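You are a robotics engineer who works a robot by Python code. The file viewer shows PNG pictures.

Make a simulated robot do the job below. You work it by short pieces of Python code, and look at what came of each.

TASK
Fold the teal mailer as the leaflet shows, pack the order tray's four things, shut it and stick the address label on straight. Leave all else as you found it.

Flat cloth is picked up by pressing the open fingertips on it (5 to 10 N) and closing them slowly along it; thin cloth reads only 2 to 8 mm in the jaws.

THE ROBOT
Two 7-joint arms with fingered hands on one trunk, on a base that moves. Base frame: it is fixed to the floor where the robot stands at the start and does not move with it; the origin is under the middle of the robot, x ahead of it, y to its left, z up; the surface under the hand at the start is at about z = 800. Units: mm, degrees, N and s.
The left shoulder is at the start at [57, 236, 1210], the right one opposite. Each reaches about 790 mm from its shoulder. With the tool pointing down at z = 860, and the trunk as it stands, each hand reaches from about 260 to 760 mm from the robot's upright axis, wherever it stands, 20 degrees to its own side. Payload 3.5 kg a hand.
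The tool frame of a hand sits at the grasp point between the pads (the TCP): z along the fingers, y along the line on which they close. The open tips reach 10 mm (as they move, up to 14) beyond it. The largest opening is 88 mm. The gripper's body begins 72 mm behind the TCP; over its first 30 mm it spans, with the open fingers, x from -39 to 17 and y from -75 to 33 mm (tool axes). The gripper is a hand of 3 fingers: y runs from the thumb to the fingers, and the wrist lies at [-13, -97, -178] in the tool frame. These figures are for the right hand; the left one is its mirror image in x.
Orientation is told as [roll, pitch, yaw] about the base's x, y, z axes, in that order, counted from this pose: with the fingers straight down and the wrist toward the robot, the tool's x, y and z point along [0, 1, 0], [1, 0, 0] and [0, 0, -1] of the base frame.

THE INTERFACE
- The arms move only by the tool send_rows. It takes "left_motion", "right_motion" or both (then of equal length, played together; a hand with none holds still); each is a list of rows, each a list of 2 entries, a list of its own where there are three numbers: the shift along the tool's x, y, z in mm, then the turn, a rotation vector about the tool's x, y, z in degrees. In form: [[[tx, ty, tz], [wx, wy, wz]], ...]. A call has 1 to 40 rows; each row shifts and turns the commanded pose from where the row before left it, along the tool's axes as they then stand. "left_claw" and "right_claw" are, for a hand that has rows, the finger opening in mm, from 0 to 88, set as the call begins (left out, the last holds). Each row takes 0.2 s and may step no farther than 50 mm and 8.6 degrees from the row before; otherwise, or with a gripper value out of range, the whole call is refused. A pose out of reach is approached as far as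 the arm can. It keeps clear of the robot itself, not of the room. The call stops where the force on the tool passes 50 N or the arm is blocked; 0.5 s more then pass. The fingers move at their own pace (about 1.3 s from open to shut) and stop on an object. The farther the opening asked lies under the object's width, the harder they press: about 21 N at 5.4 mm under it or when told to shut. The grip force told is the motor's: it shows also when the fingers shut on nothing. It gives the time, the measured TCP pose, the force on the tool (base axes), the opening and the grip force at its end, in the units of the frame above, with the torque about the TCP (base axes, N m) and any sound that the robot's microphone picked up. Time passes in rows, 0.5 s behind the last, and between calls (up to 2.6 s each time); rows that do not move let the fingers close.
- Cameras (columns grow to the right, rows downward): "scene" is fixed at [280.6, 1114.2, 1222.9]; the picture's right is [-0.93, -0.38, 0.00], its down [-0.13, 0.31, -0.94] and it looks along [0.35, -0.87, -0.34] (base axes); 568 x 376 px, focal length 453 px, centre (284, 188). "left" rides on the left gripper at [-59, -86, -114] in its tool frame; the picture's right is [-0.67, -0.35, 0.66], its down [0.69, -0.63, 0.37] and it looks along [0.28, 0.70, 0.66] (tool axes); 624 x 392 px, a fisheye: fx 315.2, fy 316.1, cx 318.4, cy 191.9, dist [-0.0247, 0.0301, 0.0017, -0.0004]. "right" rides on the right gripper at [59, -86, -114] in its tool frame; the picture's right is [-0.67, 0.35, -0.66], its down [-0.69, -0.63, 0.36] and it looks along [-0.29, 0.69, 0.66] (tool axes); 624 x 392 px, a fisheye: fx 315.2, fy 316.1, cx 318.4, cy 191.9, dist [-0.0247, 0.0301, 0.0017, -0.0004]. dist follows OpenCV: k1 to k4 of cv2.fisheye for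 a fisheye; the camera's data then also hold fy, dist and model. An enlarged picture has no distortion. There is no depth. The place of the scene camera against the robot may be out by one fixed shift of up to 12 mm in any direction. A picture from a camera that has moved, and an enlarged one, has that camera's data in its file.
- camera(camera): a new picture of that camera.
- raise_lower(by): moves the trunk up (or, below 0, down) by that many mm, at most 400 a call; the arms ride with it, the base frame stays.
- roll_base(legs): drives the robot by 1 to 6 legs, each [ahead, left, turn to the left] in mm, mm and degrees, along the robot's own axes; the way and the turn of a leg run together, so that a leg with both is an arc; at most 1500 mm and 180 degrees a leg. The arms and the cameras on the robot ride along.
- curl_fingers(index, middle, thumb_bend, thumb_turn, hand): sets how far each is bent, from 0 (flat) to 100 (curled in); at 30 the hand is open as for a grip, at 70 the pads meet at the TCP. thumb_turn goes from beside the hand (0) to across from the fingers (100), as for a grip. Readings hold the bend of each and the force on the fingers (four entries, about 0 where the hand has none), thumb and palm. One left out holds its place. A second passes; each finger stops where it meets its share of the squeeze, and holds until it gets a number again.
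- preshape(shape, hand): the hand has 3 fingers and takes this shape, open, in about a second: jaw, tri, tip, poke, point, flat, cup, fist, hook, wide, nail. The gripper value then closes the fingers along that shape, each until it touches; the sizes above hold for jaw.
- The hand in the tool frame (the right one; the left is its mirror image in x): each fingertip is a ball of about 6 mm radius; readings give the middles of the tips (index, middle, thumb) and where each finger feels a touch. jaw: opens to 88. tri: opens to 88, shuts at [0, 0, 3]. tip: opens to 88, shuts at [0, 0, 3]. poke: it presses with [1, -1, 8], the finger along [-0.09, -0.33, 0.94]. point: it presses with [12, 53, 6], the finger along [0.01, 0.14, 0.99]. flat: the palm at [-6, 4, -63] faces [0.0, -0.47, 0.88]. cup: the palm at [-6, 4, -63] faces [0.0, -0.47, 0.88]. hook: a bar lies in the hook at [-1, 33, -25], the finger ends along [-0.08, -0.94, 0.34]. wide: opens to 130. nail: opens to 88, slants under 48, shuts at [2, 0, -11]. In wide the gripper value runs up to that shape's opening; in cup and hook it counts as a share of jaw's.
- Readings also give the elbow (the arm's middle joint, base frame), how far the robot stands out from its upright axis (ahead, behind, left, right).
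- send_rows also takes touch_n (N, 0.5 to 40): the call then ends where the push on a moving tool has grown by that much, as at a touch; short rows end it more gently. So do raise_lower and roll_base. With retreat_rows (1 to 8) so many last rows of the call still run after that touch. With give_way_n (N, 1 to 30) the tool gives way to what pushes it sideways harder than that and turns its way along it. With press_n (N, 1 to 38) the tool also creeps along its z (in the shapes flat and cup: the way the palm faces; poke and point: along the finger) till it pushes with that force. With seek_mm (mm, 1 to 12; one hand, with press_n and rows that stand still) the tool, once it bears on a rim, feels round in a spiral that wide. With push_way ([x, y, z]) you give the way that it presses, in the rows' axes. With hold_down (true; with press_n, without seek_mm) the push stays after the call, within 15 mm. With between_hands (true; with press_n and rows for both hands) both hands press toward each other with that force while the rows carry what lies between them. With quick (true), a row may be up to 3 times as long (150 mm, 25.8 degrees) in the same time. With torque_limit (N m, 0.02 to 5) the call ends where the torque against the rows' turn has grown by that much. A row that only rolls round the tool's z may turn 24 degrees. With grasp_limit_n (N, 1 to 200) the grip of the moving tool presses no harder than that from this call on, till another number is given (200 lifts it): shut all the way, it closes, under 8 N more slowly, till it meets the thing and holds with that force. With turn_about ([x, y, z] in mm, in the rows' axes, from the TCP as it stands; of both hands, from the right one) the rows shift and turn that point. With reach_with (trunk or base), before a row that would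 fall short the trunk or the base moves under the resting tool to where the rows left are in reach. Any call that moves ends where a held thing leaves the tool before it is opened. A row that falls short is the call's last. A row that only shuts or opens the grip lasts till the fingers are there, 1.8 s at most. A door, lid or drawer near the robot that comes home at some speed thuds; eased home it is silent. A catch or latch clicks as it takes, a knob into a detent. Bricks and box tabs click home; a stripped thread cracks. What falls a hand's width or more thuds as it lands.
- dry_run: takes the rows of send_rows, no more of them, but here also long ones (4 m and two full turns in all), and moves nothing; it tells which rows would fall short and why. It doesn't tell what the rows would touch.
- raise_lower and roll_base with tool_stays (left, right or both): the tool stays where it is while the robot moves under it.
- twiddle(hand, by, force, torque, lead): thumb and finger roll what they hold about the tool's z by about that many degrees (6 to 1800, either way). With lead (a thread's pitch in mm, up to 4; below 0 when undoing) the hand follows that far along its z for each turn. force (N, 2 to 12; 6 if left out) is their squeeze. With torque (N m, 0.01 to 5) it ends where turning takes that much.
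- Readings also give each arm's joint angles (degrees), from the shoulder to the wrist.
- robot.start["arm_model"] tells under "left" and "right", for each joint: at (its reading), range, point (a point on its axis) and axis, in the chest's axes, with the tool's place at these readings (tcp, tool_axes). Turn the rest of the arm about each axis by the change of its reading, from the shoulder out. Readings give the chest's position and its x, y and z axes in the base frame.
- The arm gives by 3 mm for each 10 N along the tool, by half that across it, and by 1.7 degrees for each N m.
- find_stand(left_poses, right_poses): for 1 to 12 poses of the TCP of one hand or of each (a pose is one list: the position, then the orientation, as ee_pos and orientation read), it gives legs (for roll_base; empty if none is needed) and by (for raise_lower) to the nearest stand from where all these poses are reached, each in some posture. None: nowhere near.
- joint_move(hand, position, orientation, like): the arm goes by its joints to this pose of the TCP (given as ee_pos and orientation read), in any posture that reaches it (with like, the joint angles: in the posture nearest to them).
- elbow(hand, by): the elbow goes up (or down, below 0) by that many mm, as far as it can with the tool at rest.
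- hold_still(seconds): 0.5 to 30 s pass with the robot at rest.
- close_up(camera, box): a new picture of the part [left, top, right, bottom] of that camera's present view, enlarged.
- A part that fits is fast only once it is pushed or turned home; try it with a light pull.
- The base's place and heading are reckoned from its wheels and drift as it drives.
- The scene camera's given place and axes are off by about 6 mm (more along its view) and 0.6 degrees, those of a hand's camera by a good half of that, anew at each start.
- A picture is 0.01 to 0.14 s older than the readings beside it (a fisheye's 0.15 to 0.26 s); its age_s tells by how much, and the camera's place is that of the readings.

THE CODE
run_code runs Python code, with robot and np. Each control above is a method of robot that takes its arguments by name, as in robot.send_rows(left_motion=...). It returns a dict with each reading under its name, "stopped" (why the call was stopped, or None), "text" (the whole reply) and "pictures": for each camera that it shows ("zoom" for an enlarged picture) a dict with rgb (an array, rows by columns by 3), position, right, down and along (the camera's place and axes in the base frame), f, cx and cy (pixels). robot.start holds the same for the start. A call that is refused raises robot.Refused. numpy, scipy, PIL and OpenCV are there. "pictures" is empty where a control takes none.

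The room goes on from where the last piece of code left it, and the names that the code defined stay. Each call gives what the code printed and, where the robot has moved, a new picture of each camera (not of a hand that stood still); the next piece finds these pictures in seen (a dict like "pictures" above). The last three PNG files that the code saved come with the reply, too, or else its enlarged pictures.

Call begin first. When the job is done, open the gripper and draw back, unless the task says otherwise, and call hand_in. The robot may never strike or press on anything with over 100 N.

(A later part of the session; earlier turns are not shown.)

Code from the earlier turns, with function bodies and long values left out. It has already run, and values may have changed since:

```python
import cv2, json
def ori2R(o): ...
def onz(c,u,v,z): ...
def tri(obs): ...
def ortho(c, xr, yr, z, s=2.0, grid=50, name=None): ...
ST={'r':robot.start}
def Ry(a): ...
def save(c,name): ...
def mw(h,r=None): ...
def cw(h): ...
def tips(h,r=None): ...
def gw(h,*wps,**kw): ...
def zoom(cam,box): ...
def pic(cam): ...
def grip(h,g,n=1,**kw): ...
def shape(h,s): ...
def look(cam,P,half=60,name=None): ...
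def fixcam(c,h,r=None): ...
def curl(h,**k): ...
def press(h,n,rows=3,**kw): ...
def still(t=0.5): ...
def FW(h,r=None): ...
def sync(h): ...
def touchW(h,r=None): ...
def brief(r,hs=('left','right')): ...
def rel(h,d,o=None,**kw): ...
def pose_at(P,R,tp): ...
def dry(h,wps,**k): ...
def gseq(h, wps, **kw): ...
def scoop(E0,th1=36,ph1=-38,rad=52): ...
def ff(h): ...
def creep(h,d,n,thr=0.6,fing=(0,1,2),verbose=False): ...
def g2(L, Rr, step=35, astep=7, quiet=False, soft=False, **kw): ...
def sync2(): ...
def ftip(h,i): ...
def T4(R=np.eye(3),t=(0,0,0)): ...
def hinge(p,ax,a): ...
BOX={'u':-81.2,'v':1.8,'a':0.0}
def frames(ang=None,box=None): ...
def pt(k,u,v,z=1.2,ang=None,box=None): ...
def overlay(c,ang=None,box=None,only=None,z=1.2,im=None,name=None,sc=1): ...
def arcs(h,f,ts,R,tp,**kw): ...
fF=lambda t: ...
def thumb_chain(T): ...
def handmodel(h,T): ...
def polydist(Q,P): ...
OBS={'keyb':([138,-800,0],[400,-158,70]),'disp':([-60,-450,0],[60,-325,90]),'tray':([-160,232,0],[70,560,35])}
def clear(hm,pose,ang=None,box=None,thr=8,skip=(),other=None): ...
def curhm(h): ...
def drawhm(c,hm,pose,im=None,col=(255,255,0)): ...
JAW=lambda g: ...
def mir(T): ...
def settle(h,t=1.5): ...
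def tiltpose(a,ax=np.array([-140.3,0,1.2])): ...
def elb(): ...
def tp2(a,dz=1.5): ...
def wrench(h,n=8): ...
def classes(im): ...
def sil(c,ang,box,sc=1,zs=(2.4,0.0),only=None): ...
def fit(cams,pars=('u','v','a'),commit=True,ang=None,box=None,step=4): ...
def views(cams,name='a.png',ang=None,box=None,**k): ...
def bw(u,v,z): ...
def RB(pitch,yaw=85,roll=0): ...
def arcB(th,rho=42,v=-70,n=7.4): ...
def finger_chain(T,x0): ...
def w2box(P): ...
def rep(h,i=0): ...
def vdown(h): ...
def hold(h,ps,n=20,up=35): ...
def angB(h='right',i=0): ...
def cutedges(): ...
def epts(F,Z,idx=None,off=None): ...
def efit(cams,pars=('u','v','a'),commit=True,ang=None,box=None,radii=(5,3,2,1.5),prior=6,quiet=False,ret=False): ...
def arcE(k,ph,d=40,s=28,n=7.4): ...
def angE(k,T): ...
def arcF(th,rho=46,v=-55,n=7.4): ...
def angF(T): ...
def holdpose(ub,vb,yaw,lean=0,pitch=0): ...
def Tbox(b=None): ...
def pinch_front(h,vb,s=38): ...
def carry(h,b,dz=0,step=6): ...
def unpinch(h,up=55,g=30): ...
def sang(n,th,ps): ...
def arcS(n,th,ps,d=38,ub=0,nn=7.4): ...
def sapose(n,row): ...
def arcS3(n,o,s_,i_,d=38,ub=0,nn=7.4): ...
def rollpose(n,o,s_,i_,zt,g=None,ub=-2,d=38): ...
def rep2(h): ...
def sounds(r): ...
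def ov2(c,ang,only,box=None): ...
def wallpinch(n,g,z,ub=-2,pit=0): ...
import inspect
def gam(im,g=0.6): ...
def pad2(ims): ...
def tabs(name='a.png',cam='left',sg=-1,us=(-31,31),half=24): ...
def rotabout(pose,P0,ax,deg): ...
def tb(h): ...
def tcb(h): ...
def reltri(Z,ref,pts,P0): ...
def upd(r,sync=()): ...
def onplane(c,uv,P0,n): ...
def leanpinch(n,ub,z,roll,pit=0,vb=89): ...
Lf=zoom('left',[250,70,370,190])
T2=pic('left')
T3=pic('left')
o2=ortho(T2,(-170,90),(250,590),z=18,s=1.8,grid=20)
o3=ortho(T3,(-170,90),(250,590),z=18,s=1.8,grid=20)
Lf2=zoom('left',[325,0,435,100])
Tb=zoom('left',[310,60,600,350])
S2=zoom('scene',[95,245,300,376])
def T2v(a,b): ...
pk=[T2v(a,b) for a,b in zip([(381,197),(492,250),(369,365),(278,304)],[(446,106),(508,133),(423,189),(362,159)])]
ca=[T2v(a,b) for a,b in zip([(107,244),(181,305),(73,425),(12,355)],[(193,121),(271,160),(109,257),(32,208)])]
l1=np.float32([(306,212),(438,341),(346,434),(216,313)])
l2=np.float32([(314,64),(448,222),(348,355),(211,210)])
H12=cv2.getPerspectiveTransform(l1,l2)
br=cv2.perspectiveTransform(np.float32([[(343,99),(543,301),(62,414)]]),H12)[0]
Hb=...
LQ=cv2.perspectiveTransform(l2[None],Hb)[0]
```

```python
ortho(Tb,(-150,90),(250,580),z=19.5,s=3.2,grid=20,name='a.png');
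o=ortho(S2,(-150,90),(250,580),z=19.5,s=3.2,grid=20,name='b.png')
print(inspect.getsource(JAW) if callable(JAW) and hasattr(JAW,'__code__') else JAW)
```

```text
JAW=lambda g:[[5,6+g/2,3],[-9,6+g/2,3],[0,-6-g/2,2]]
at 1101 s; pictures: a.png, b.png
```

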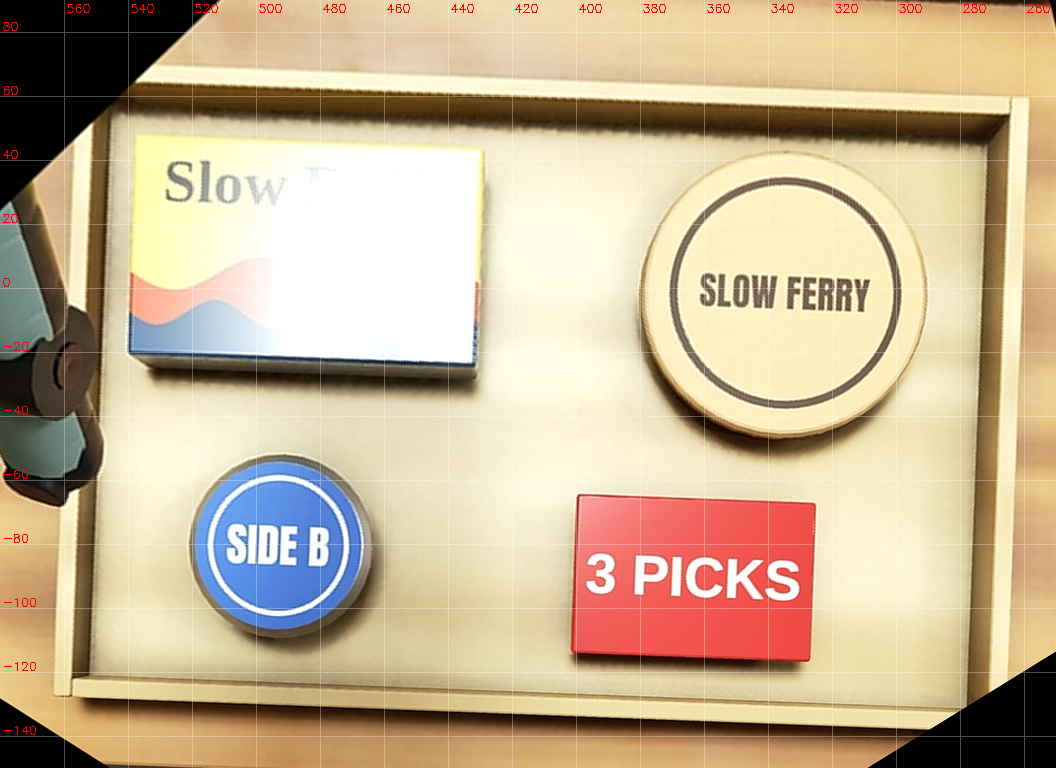

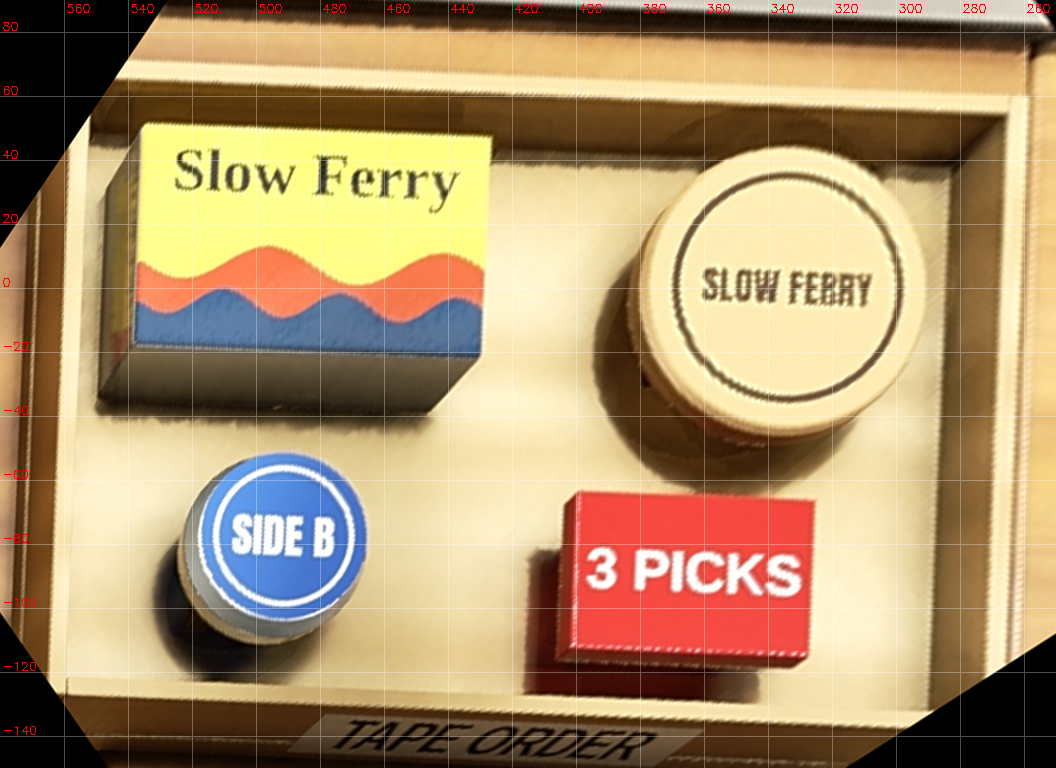

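```python
OBS['tray']=([-140,259,0],[70,565,20]); OBS['leaf']=([92,200,0],[250,760,300])
CAS=np.array([11.3,484.3]); RC=ori2R([0,0,-2.8])
gp=pose_at([CAS[0]-1,CAS[1],15],RC,[0,0,3]); pl=pose_at(bw(0,0,12.6),RB(0,0),[0,0,3])
print(clear(handmodel('left',JAW(74)),gp,thr=20,skip=[(n,k) for n in ('idx','mid','idxtip','midtip','thumb','thumbtip') for k in('tray','table')]))
for g in (66,74):
  for dz in (0,25,50): print(g,dz,clear(handmodel('left',JAW(g)),(pl[0]+[0,0,dz],pl[1]),thr=8,skip=[(n,k) for n in ('idxtip','midtip','thumbtip') for k in('base','table')]))
up=lambda p,d:(p[0]+[0,0,d],p[1])
dry('left',[up(gp,60),gp,up(gp,100),([-55,250,120],[0,0,0]),up(pl,100),pl]);
gw('left',up(gp,45),claw=75,quiet=True,grasp_limit_n=10); settle('left',0.5)
print(tips('left'))
z=look('left',[11,484,20],70); save(z,'a.png')
```

```text
{}
66 0 {'midtip-B': 5.1, 'mid-B': 3.0}
66 25 {'midtip-B': 6.8, 'mid-B': 5.8, 'mid-lid': 4.7}
66 50 {'mid-lid': 6.3}
74 0 {'midtip-B': 2.2, 'mid-B': 1.6, 'mid-lid': 7.9}
74 25 {'midtip-B': 3.9, 'mid-B': 3.7, 'midtip-lid': 7.9, 'mid-lid': 3.3}
74 50 {'midtip-lid': 5.6, 'mid-lid': 5.0}
25 every row is in reach
left fingertips at the last pose, as now bent (base frame): [[562.0, 161.0, 812.0], [567.0, 175.0, 811.0], [467.0, 189.0, 813.0]]
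left [[-5.0, 43.8, 2.7], [9.0, 44.1, 3.8], [0.1, -43.2, 1.9]] [36.0, 36.0, 37.0, 98.0] 73.9
[[ 51.4 476.3  57.6]
 [ 52.4 490.3  56.4]
 [-35.2 485.4  58.7]]
at 1103 s; pictures: scene, left, a.png
```

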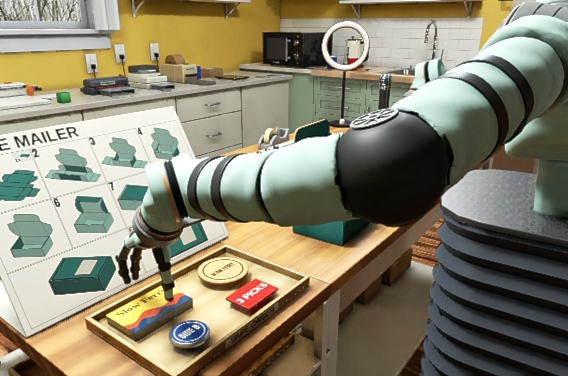

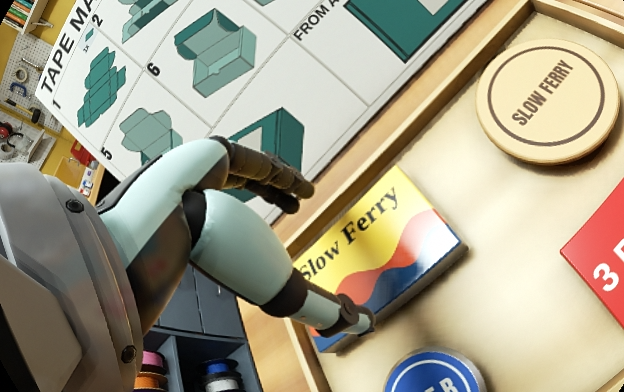

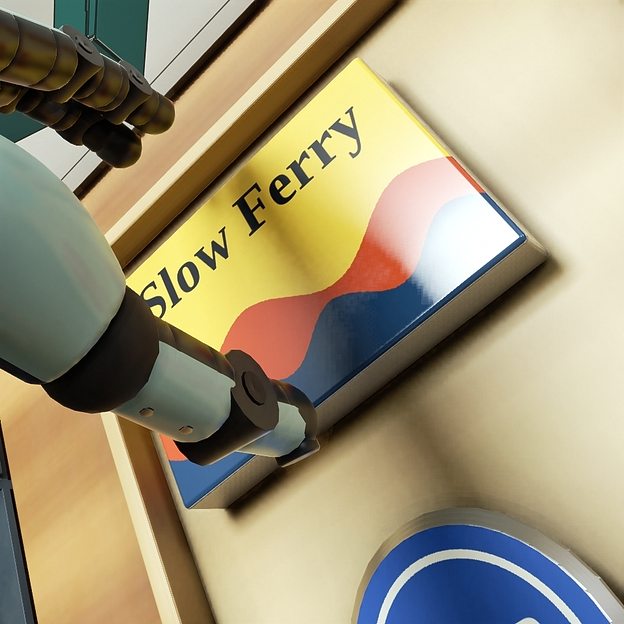

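```python
C=[onz(z,*p,22) for p in ((360,57),(526,237),(186,508))]; print(C); print((C[0]+C[2])/2)
gp=pose_at([11.3,484.3,15],RC,[0,0,3])
gw('left',up(gp,18),quiet=True,step=12); print(tips('left'))
for dz in (11,6,0):
    gw('left',up(gp,dz),quiet=True,step=4); print(dz,tips('left')[:,[0,2]].ravel(),ff('left'),FW('left'))
    if max(ff('left'))>1.5 or abs(FW('left')[2])>3: break
z=look('left',[11,484,20],70); save(z,'a.png')
```

```text
[array([ 41.5, 429.8,  22. ]), array([-24.7, 432.7,  22. ]), array([-21. , 539.3,  22. ])]
[ 10.2 484.6  22. ]
[[ 54.5 478.   34.5]
 [ 55.4 491.9  33.5]
 [-32.2 487.1  35. ]]
11 [ 54.3  28.   55.2  26.9 -32.4  28.4] [0.1 0.  0. ] [0.7 0.1 0.4]
6 [ 53.6  23.1  54.5  22.1 -33.1  23.6] [0.  0.1 0. ] [ 0.3  0.3 -0.4]
0 [ 54.1  16.8  53.4  15.  -32.5  17.2] [0.  1.4 0. ] [-0.8  0.8  1.2]
at 1106 s; pictures: scene, left, a.png
```

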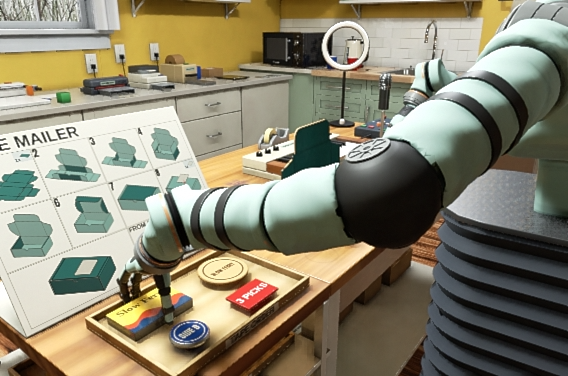

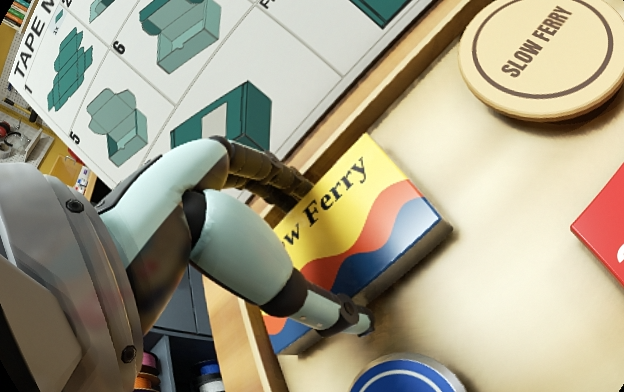

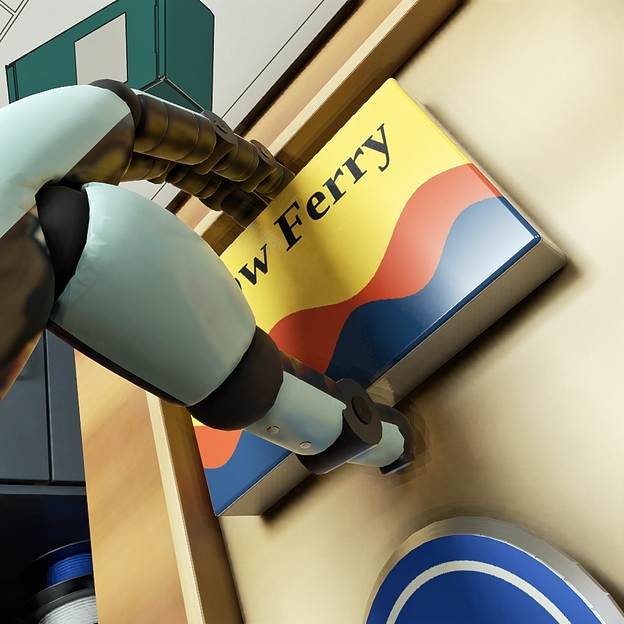

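```python
rel('left',[-1,0,0],quiet=True)
r=grip('left',0,n=5,grasp_limit_n=10); brief(r,('left',)); print(tips('left'))
rel('left',[0,0,25],step=6); rel('left',[-10,0,55],step=15)
r=still(1); brief(r,('left',)); print(tips('left'))
z=look('scene',cw('left')[0],90); save(z,'a.png')
```

```text
t=1108.1 l: p=[ 10.  485.6  18.3] o=[ 0.1 -0.2 -2.6] F=[-0.3  0.4  0.2] gap=64.9 ff=[5.9, 3.5, 0.1, 0.0, 9.2, 0.1] touch=[[44.0, 479.3, 15.3], [44.1, 492.8, 15.9], [-24.4, 487.2, 15.8]]
[[ 48.6 477.9  15.7]
 [ 48.5 493.5  15.3]
 [-28.7 488.   15.3]]
t=1109.6 l: p=[ 11.  486.   45.2] o=[ 0.1 -0.2 -2.6] F=[-0.9 -0.  -1.1] gap=66.0 ff=[5.7, 3.6, 0.1, 0.1, 9.3, 0.0] touch=[[46.2, 479.4, 41.7], [46.0, 493.1, 41.8], [-22.6, 487.6, 42.4]]
t=1110.7 l: p=[ -0.4 484.7 100.1] o=[ 0.1 -0.3 -2.6] F=[ 0.6  0.6 -0.4] gap=65.9 ff=[6.1, 3.8, 0.0, 0.1, 9.8, 0.0] touch=[[35.0, 477.6, 95.8], [34.8, 492.4, 97.5], [-34.4, 486.8, 97.6]]
t=1111.7 l: p=[ -0.2 484.8  99.6] o=[ 0.1 -0.2 -2.6] F=[ 0.1  0.  -0.5] gap=65.9 ff=[6.0, 3.8, 0.1, 0.0, 9.8, 0.0] touch=[[34.3, 477.9, 95.2], [34.8, 492.1, 96.6], [-34.3, 487.2, 96.4]]
[[ 37.8 478.   95.2]
 [ 38.3 492.7  96.6]
 [-37.7 486.   96.7]]
at 1112 s; pictures: scene, left, a.png
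```

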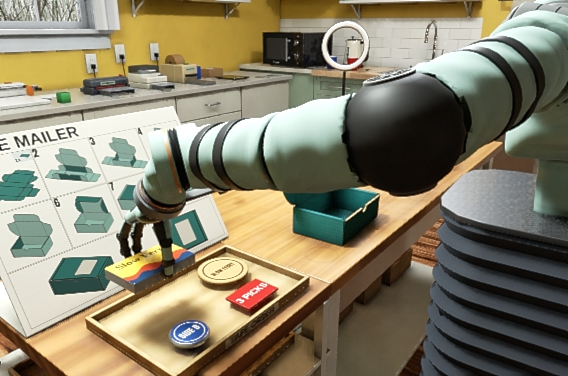

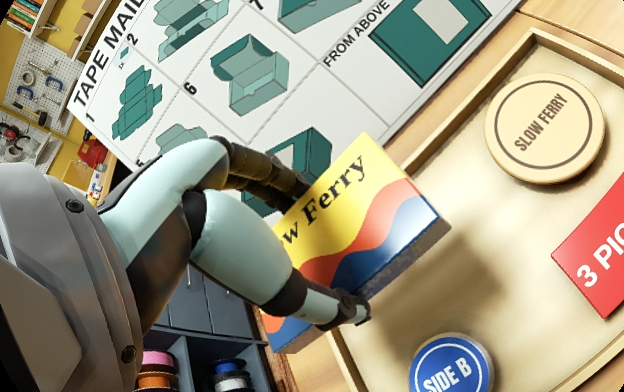

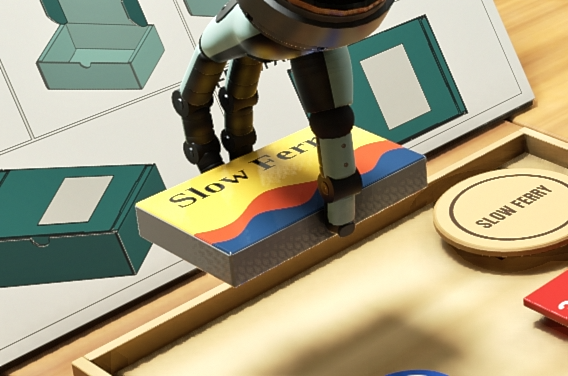

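```python
pl=(bw(-2.5,0,16.5),RB(0,0))
gw('left',([-55,300,115],[0,0,-2]),([-62,150,115],[0,0,0]),up(pl,85),quiet=True,step=25); still(0.5)
cs=[pic('left'),pic('right'),look('scene',[-50,0,80],130)]; efit(cs,('u','v','a','B','lid'),prior=3,radii=(3,2,1.5)); views(cs[:2],'a.png'); views(cs[2:],'b.png')
brief(ST['r'],('left',))
```

```text
efit {'u': '-49.6~0.2', 'v': '7.2~0.2', 'a': '-1.6~0.1', 'B': '86.7~0.7', 'lid': '-0.3~1.0'} n 125 med 0.67
t=1117.6 l: p=[-51.3   8.1 102.8] o=[-0.3 -0.2 -0.7] F=[-0.3 -0.  -0.5] gap=66.6 ff=[6.3, 3.5, 0.0, 0.0, 9.5, 0.0] touch=[[-16.5, 2.8, 99.0], [-16.2, 16.3, 99.9], [-85.3, 8.3, 100.3]]
at 1118 s; pictures: scene, left, a.png, b.png
```

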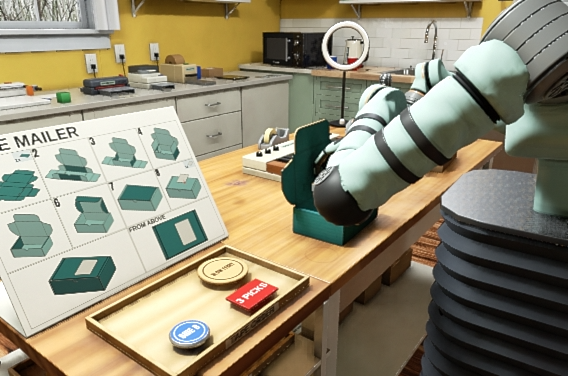

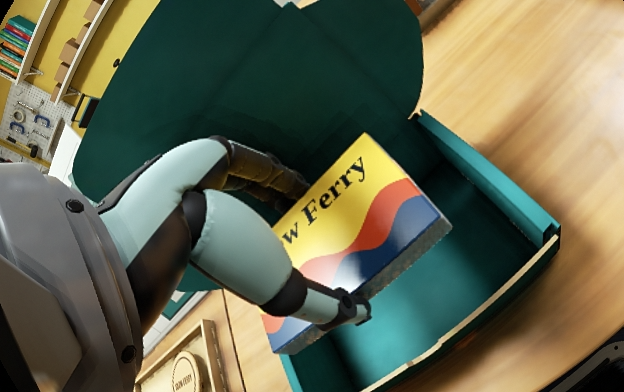

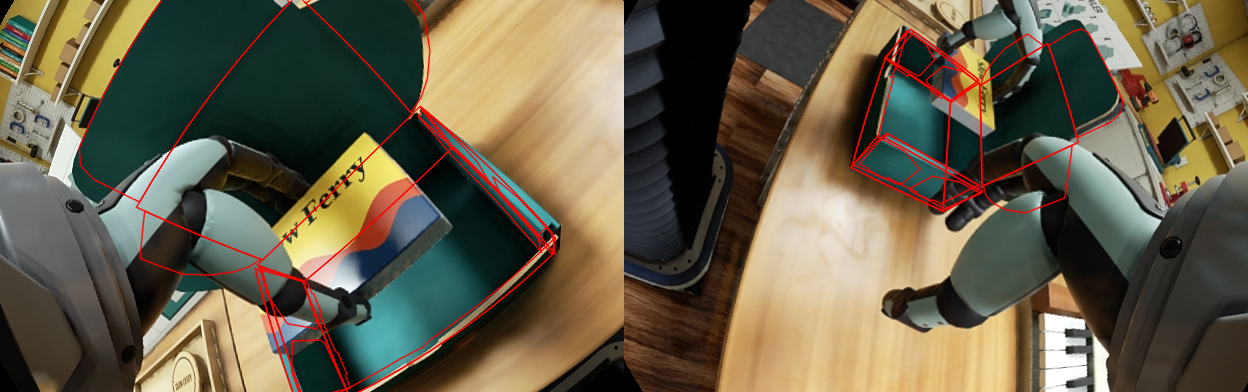

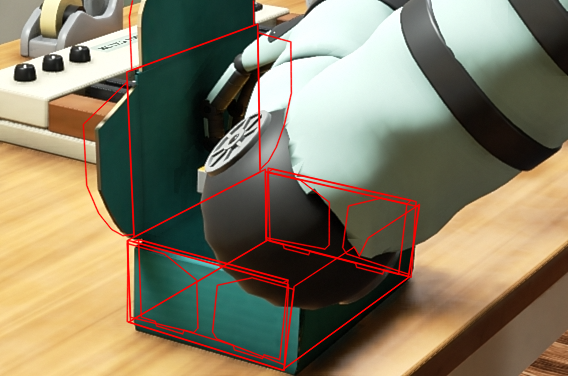

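```python
for a0 in (2,4):
    efit(cs,('u','v','a','B','lid'),box={'u':-53,'a':a0},prior=6,radii=(6,4,3,2,1.5),commit=True)
views(cs[:2],'a.png'); views(cs[2:],'b.png')
```

```text
efit {'u': '-53.2~0.2', 'v': '8.3~0.1', 'a': '1.8~0.1', 'B': '88.2~0.3', 'lid': '-1.3~0.5'} n 195 med 0.4
efit {'u': '-54.5~0.2', 'v': '9.3~0.1', 'a': '1.4~0.1', 'B': '87.3~0.4', 'lid': '-0.3~0.5'} n 195 med 0.47
at 1118 s; pictures: a.png, b.png
```

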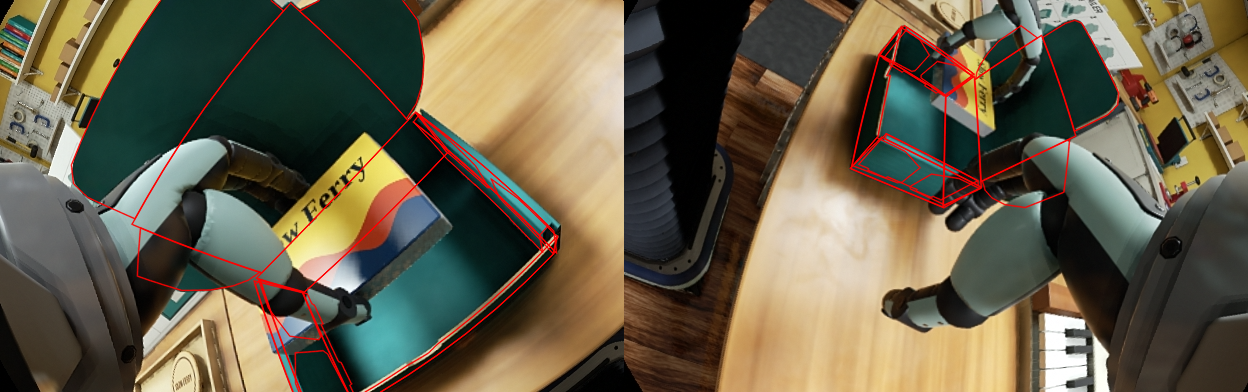

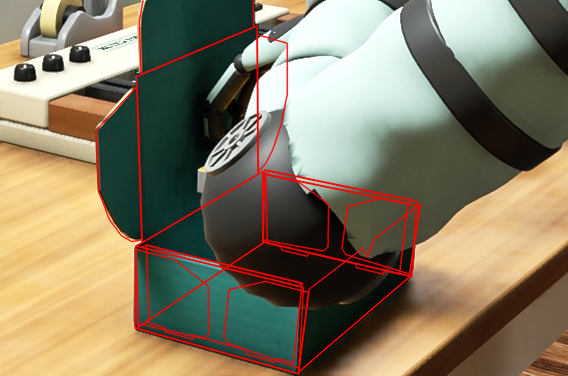

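```python
BOX.update({'u':-53.8,'v':8.8,'a':1.6})
pl=(bw(-2.5,0,16.5),RB(0,0))
gw('left',up(pl,70),up(pl,12),quiet=True,step=12); brief(ST['r'],('left',))
for dz in (6,3,1,0,-1,-2):
    r=gw('left',up(pl,dz),quiet=True,step=3,soft=True); print(dz,mw('left')[0],FW('left'),ff('left'))
    if FW('left')[2]>1.2: break
r=grip('left',73,n=4); brief(r,('left',)); sync('left')
gw('left',up(pl,30),(pl[0]+[-6,0,95],pl[1]),quiet=True,step=12); still(0.5)
cs=[pic('left'),pic('right'),look('scene',[-50,0,80],130)]; efit(cs,('u','v','a','B','lid','oR','oL'),ang={'oR':88,'oL':88},prior=3,radii=(3,2,1.5)); views(cs[:2],'a.png')
```

```text
t=1119.5 l: p=[-53.9  10.9  29. ] o=[ 0.1 -0.5  1.6] F=[ 0.4 -0.1 -0.9] gap=65.0 ff=[6.3, 3.6, 0.0, 0.0, 10.1, 0.0] touch=[[-18.8, 7.0, 26.2], [-20.2, 20.0, 26.2], [-88.7, 10.2, 26.1]]
6 [-53.9  10.   22.7] [-0.4  0.5 -1.4] [ 6.3  3.7 10.1]
3 [-53.8   9.7  21.4] [-0.6  0.3 -1. ] [ 6.4  3.5 10. ]
1 [-53.    8.9  18.9] [-0.1  0.6 -0.9] [ 6.3  3.8 10. ]
0 [-53.4  10.5  17.5] [-0.1  0.3  0.2] [ 6.4  3.6 10. ]
-1 [-53.9  10.3  16.7] [-0.6 -0.1  0.3] [6.3 3.4 9.9]
-2 [-54.2  10.   16.2] [1.4 1.1 3.9] [6.4 3.8 9.7]
t=1124.3 l: p=[-54.8  10.   13.9] o=[ 0.1 -0.5  1.7] F=[-0.2  0.2  0.7] gap=70.4 ff=[0.1, 0.4, 0.1, 0.0, 0.1, 0.1] touch=[None, [5.1, 19.7, 48.1], None]
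efit {'u': '-53.7~0.2', 'v': '9.3~0.1', 'a': '1.4~0.1', 'B': '86.9~0.3', 'lid': '0.2~0.5', 'oR': '87.7~0.5', 'oL': '89.5~0.6'} n 230 med 0.41
at 1128 s; pictures: scene, left, a.png
```

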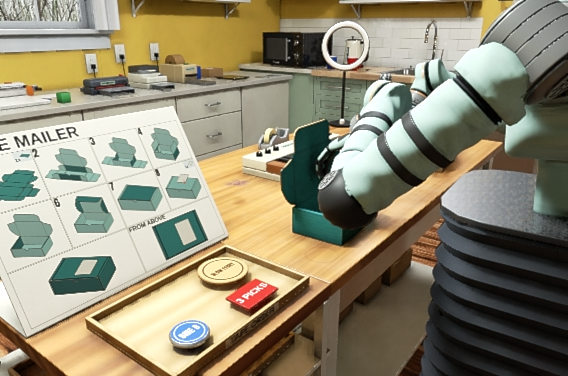

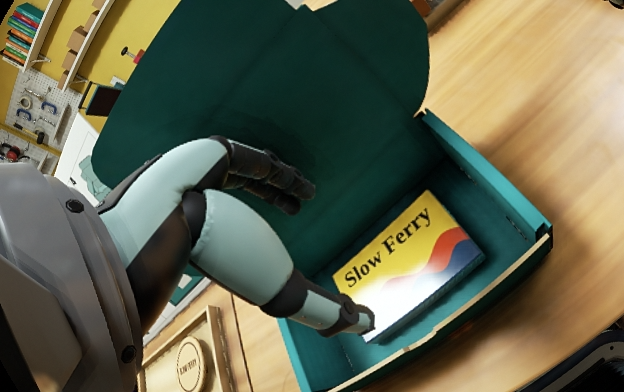

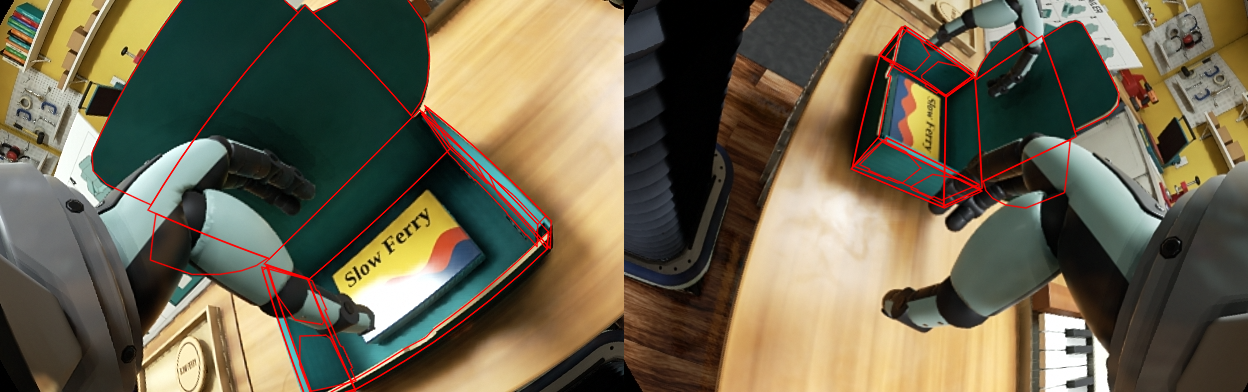

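```python
zt=look('left',bw(0,-86,3),45); save(gam(zt['rgb'],0.5),'c.png')
gw('left',([-70,150,125],[0,0,-25]),([-30,320,110],[0,0,-60]),quiet=True)
shape('left','wide'); grip('left',104,n=5); settle('left',1.5)
COA=np.array([-1.7,335.0]); RO=ori2R([0,0,-60]); T=np.array(ST['r']['left_fingertips']); mid=((T[0]+T[1])/2+T[2])/2; print(mid)
gp=pose_at([*COA,17.0],RO,mid)
gw('left',up(gp,35),quiet=True); still(0.5); print(tips('left'))
z=look('left',[*COA,20],60); save(z,'a.png'); ortho(z,(-70,70),(265,405),z=19.8,s=4,grid=10,name='b.png');
```

```text
left wide [[-4.9, 69.6, -13.0], [9.4, 70.4, -9.9], [-0.5, -69.3, -12.0]] [14.0, 16.0, 0.0, 100.0] 128.4
left [[-5.1, 57.2, -1.4], [8.9, 57.5, -1.0], [-0.7, -58.1, -2.5]] [25.0, 25.0, 4.0, 99.0] 103.1
[ 0.6 -0.4 -1.9]
[[ 22.7 281.1  49.5]
 [ 34.9 287.9  49.1]
 [-31.8 382.8  49.8]]
at 1137 s; pictures: scene, left, c.png, a.png, b.png
```

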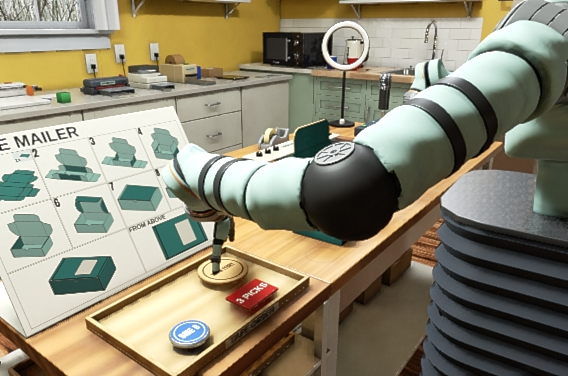

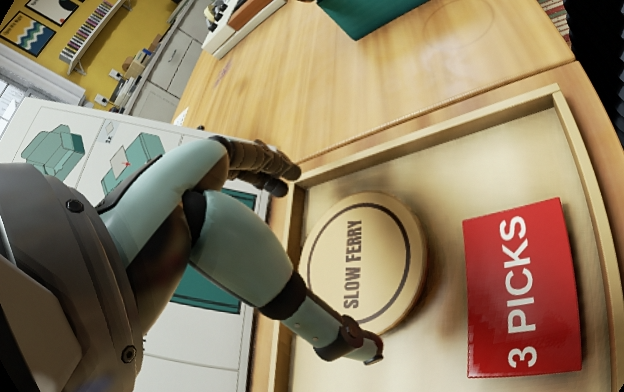

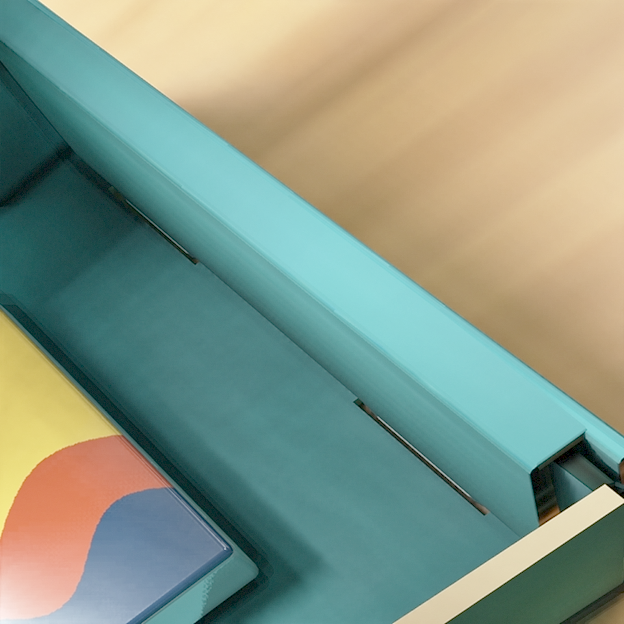

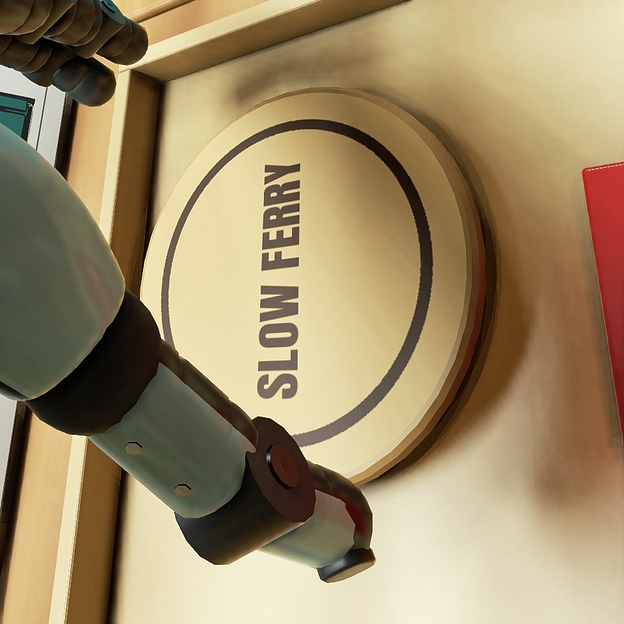

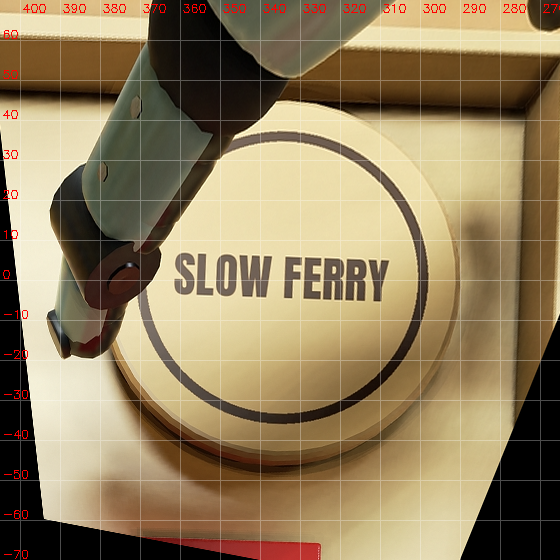

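```python
def sweep(c1,c2,ur,vr,zs):
    out=[]
    for zz in zs:
        a=ortho(c1,ur,vr,zz,s=3,grid=0).mean(-1).astype(np.float32); b=ortho(c2,ur,vr,zz,s=3,grid=0).mean(-1).astype(np.float32)
        a-=cv2.GaussianBlur(a,(0,0),8); b-=cv2.GaussianBlur(b,(0,0),8)
        m=cv2.matchTemplate(a,b[12:-12,12:-12],cv2.TM_CCOEFF_NORMED); j,i=np.unravel_index(m.argmax(),m.shape)
        out.append((zz,round(float(m.max()),2),round(-(j-12)/3,1),round(-(i-12)/3,1)))
    print(out)
sweep(z,Tb,(-15,15),(305,365),(18,19.5,21,22.5)); sweep(z,S2,(-15,15),(305,365),(18,19.5,21,22.5))
zs_=look('scene',[-30,360,15],40); save(zs_,'a.png')
zz=look('left',[-44,330,17],16); save(gam(zz['rgb'],0.7),'b.png'); print(zz['position'])
```

```text
[(18, 0.82, np.float64(3.0), np.float64(-0.3)), (19.5, 0.88, np.float64(2.3), np.float64(-0.3)), (21, 0.9, np.float64(1.7), np.float64(-0.3)), (22.5, 0.92, np.float64(1.3), np.float64(-0.3))]
[(18, 0.76, np.float64(0.0), np.float64(2.0)), (19.5, 0.8, np.float64(0.7), np.float64(0.7)), (21, 0.82, np.float64(1.3), np.float64(-1.0)), (22.5, 0.83, np.float64(2.0), np.float64(-2.3))]
[-102.4  380.7  165. ]
at 1137 s; pictures: a.png, b.png
```

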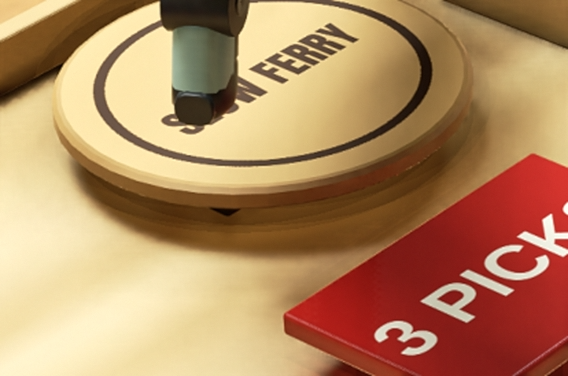

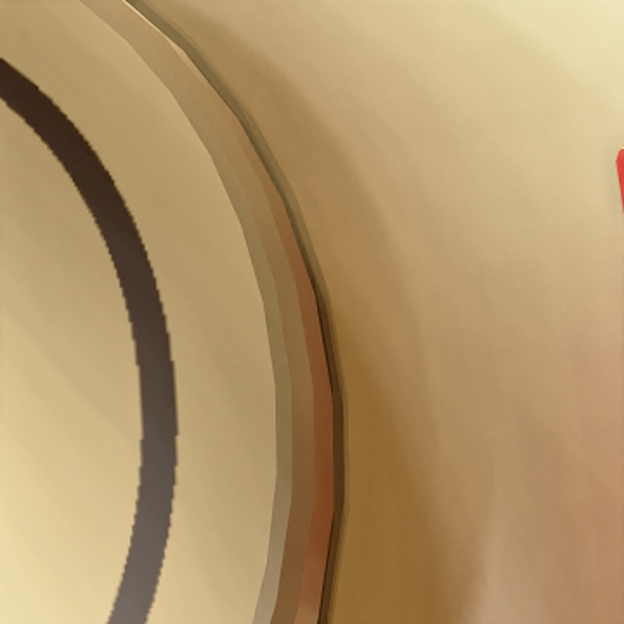

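```python
def goto_tips(h,Pw,tol=0.8,n=3,step=5):
    for k in range(n):
        still(0.5); T=tips(h); m=((T[0]+T[1])/2+T[2])/2; d=np.asarray(Pw,float)-m
        if np.abs(d).max()<tol: break
        rel(h,d if k==0 else d*0.7,quiet=True,step=step)
    T=tips(h); print('tips',T.ravel(),ff(h),FW(h))
grip('left',98,n=4,grasp_limit_n=7); still(1)
goto_tips('left',[-0.5,334.5,32],n=1,step=8); goto_tips('left',[-0.5,334.5,18.3])
r=grip('left',0,n=8,grasp_limit_n=7); brief(r,('left',)); print(tips('left'))
zs_=look('scene',[-0,335,15],60); save(zs_,'a.png')
```

```text
tips [ 21.5 283.   32.3  33.6 290.   33.  -29.4 380.   32.6] [0. 0. 0.] [-0.8  0.9 -0.3]
tips [ 22.  283.9  17.8  34.  291.   18.6 -29.  380.9  18.1] [0.  0.  0.1] [ 0.4 -0.1  0. ]
t=1145.6 l: p=[ -1.7 333.1  18.2] o=[ -0.1  -0.3 -59.6] F=[-0.4 -0.2  0.7] gap=77.6 ff=[4.5, 2.4, 0.0, 0.0, 7.1, 0.1] touch=[[15.4, 293.8, 21.1], [26.3, 301.6, 17.3], [-24.4, 373.6, 18.3]]
[[ 17.3 290.2  15.7]
 [ 29.2 298.2  15.3]
 [-27.7 377.2  17.3]]
at 1146 s; pictures: scene, left, a.png
```

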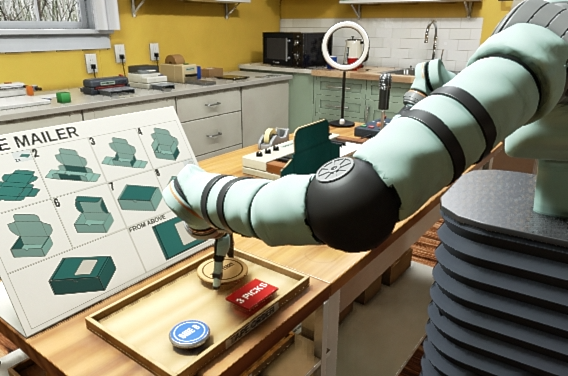

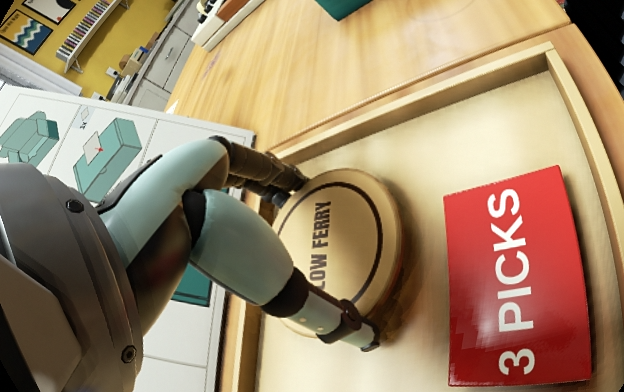

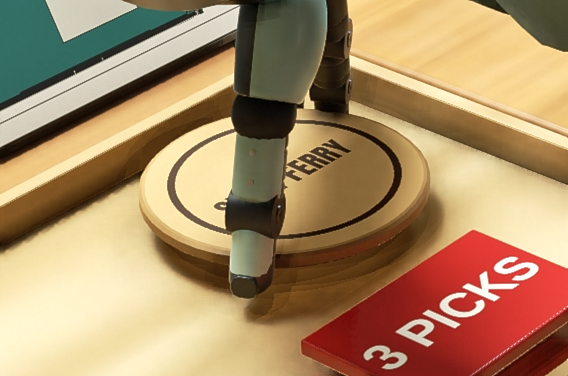

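```python
rel('left',[0,0,15],step=4); rel('left',[-10,0,45],step=12)
r=still(1); brief(r,('left',)); print(tips('left'))
z1=look('scene',cw('left')[0],70); z2=look('left',cw('left')[0],60); save(z1,'a.png')
hmW=curhm('left'); T=np.array(ST['r']['left_fingertips']); mid=((T[0]+T[1])/2+T[2])/2; print(T,mid)
for yaw in (-60,-70):
    ps=pose_at(bw(0,0,25),RB(0,yaw),mid); 
    T2=T+np.array([[0,6,0],[0,6,0],[0,-6,0]])
    for dz in (0,30,60,90): print(yaw,dz,clear(handmodel('left',T2),up(ps,dz),thr=10))
```

```text
t=1146.7 l: p=[ -1.5 332.7  34.9] o=[ -0.1  -0.4 -59.6] F=[ 0.8  0.8 -0.4] gap=77.5 ff=[4.3, 2.3, 0.0, 0.0, 6.6, 0.1] touch=[[15.6, 293.6, 35.4], [26.7, 301.6, 34.2], [-23.6, 372.4, 36.4]]
t=1148.0 l: p=[-11.5 333.7  77.7] o=[ -0.1  -0.4 -59.5] F=[-0.8 -0.4  0.1] gap=79.0 ff=[0.0, 0.1, 0.0, 0.0, 0.0, 0.1]
t=1149.1 l: p=[-11.5 333.7  77.4] o=[ -0.1  -0.4 -59.6] F=[0.  0.2 0.3] gap=52.2 ff=[0.1, 0.0, 0.1, 0.0, 0.0, 0.0]
[[  1.1 302.9  74.3]
 [ 11.7 314.5  74.7]
 [-28.8 363.3  75.1]]
[[ -4.7  32.9   3.3]
 [ 10.3  28.3   2.9]
 [  0.  -34.3   2.1]] [ 1.4 -1.8  2.6]
-60 0 {}
-60 30 {}
-60 60 {}
-60 90 {}
-70 0 {}
-70 30 {}
-70 60 {}
-70 90 {}
at 1150 s; pictures: scene, left, a.png
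```

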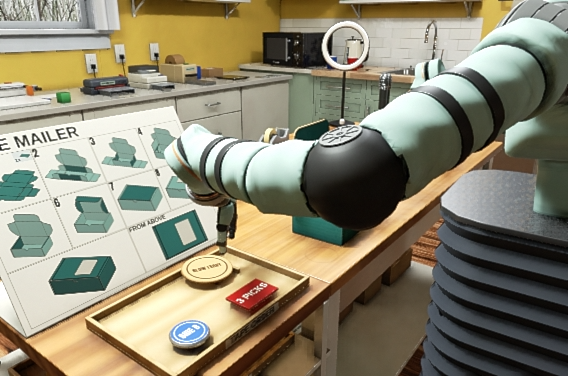

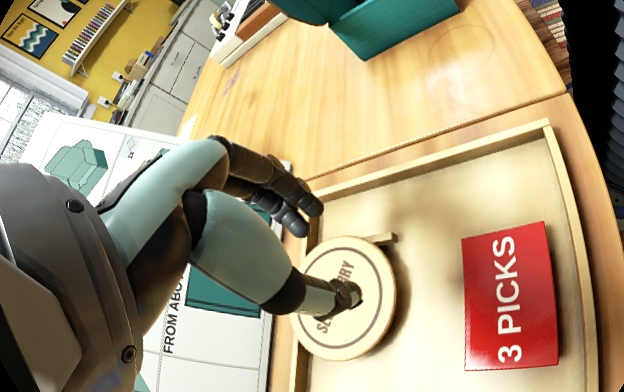

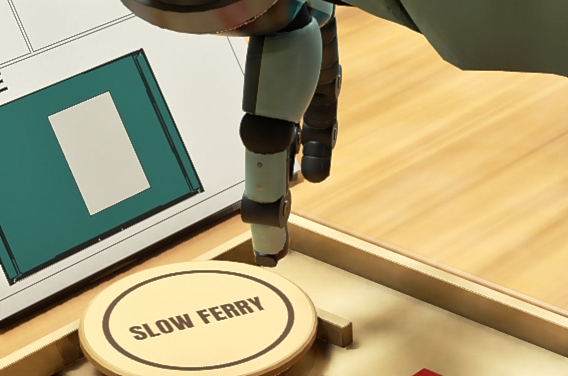

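```python
grip('left',104,n=3); sync('left')
gw('left',([-30,400,150],[0,15,-20]),quiet=True); still(0.5)
A1=look('left',[15,355,15],75); A2=look('scene',[15,355,15],55)
save(A1,'a.png'); save(A2,'b.png')
o1=ortho(A1,(-60,90),(270,440),z=20.3,s=3.5,grid=10); o2=ortho(A2,(-60,90),(270,440),z=20.3,s=3.5,grid=10); save(np.hstack([o1,o2]),'c.png')
```

```text
at 1156 s; pictures: scene, left, a.png, b.png, c.png
```

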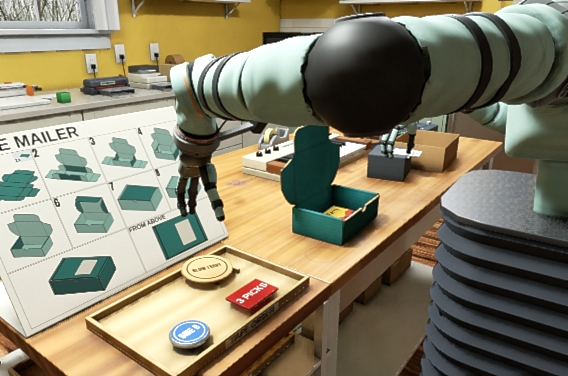

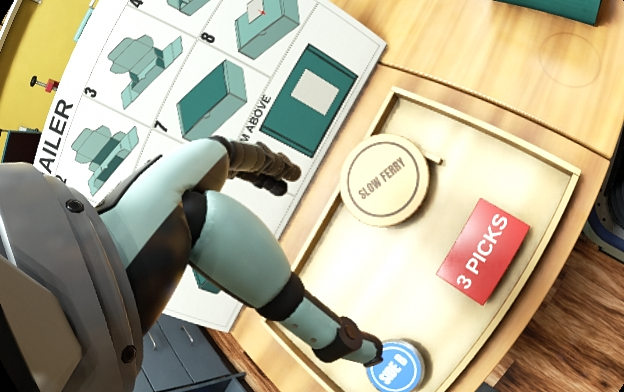

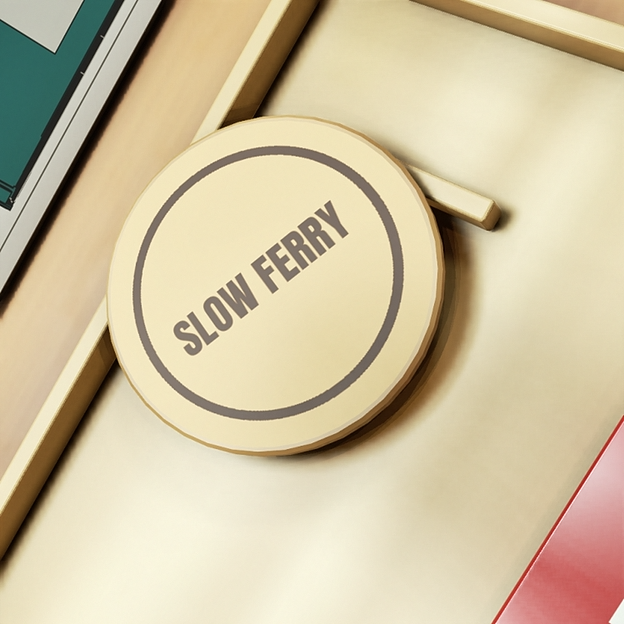

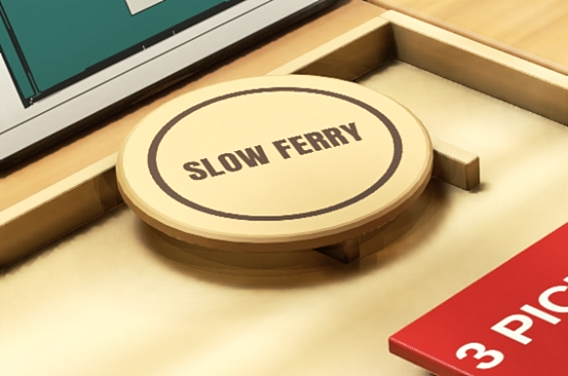

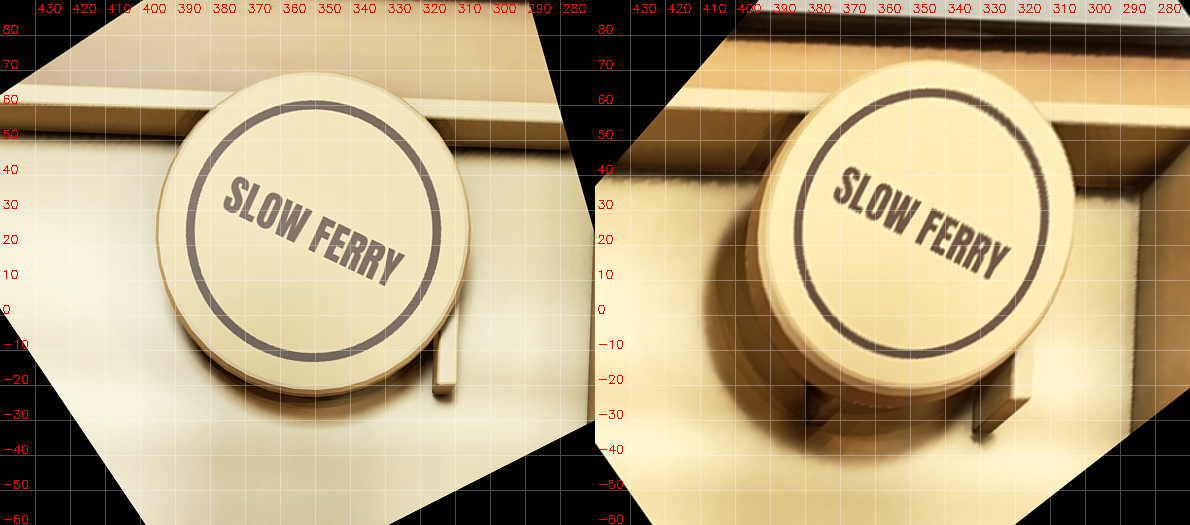

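```python
COA=np.array([23.0,350.0]); RO=Ry(-3)@ori2R([0,0,-90])
gp=pose_at([*COA,15.0],RO,[0.6,-0.4,0])
gw('left',up(gp,50),quiet=True,claw=99); still(1)
z=look('left',[*COA,20],60); o=ortho(z,(-40,90),(280,420),z=22.2,s=4,grid=10,name='b.png')
print(tips('left'),ST['r']['left_bend'])
```

```text
[[ 16.9 293.7  65. ]
 [ 30.5 291.9  65.5]
 [ 22.3 404.1  66.6]] [27.0, 26.0, 12.0, 98.0]
at 1160 s; pictures: scene, left, b.png
```

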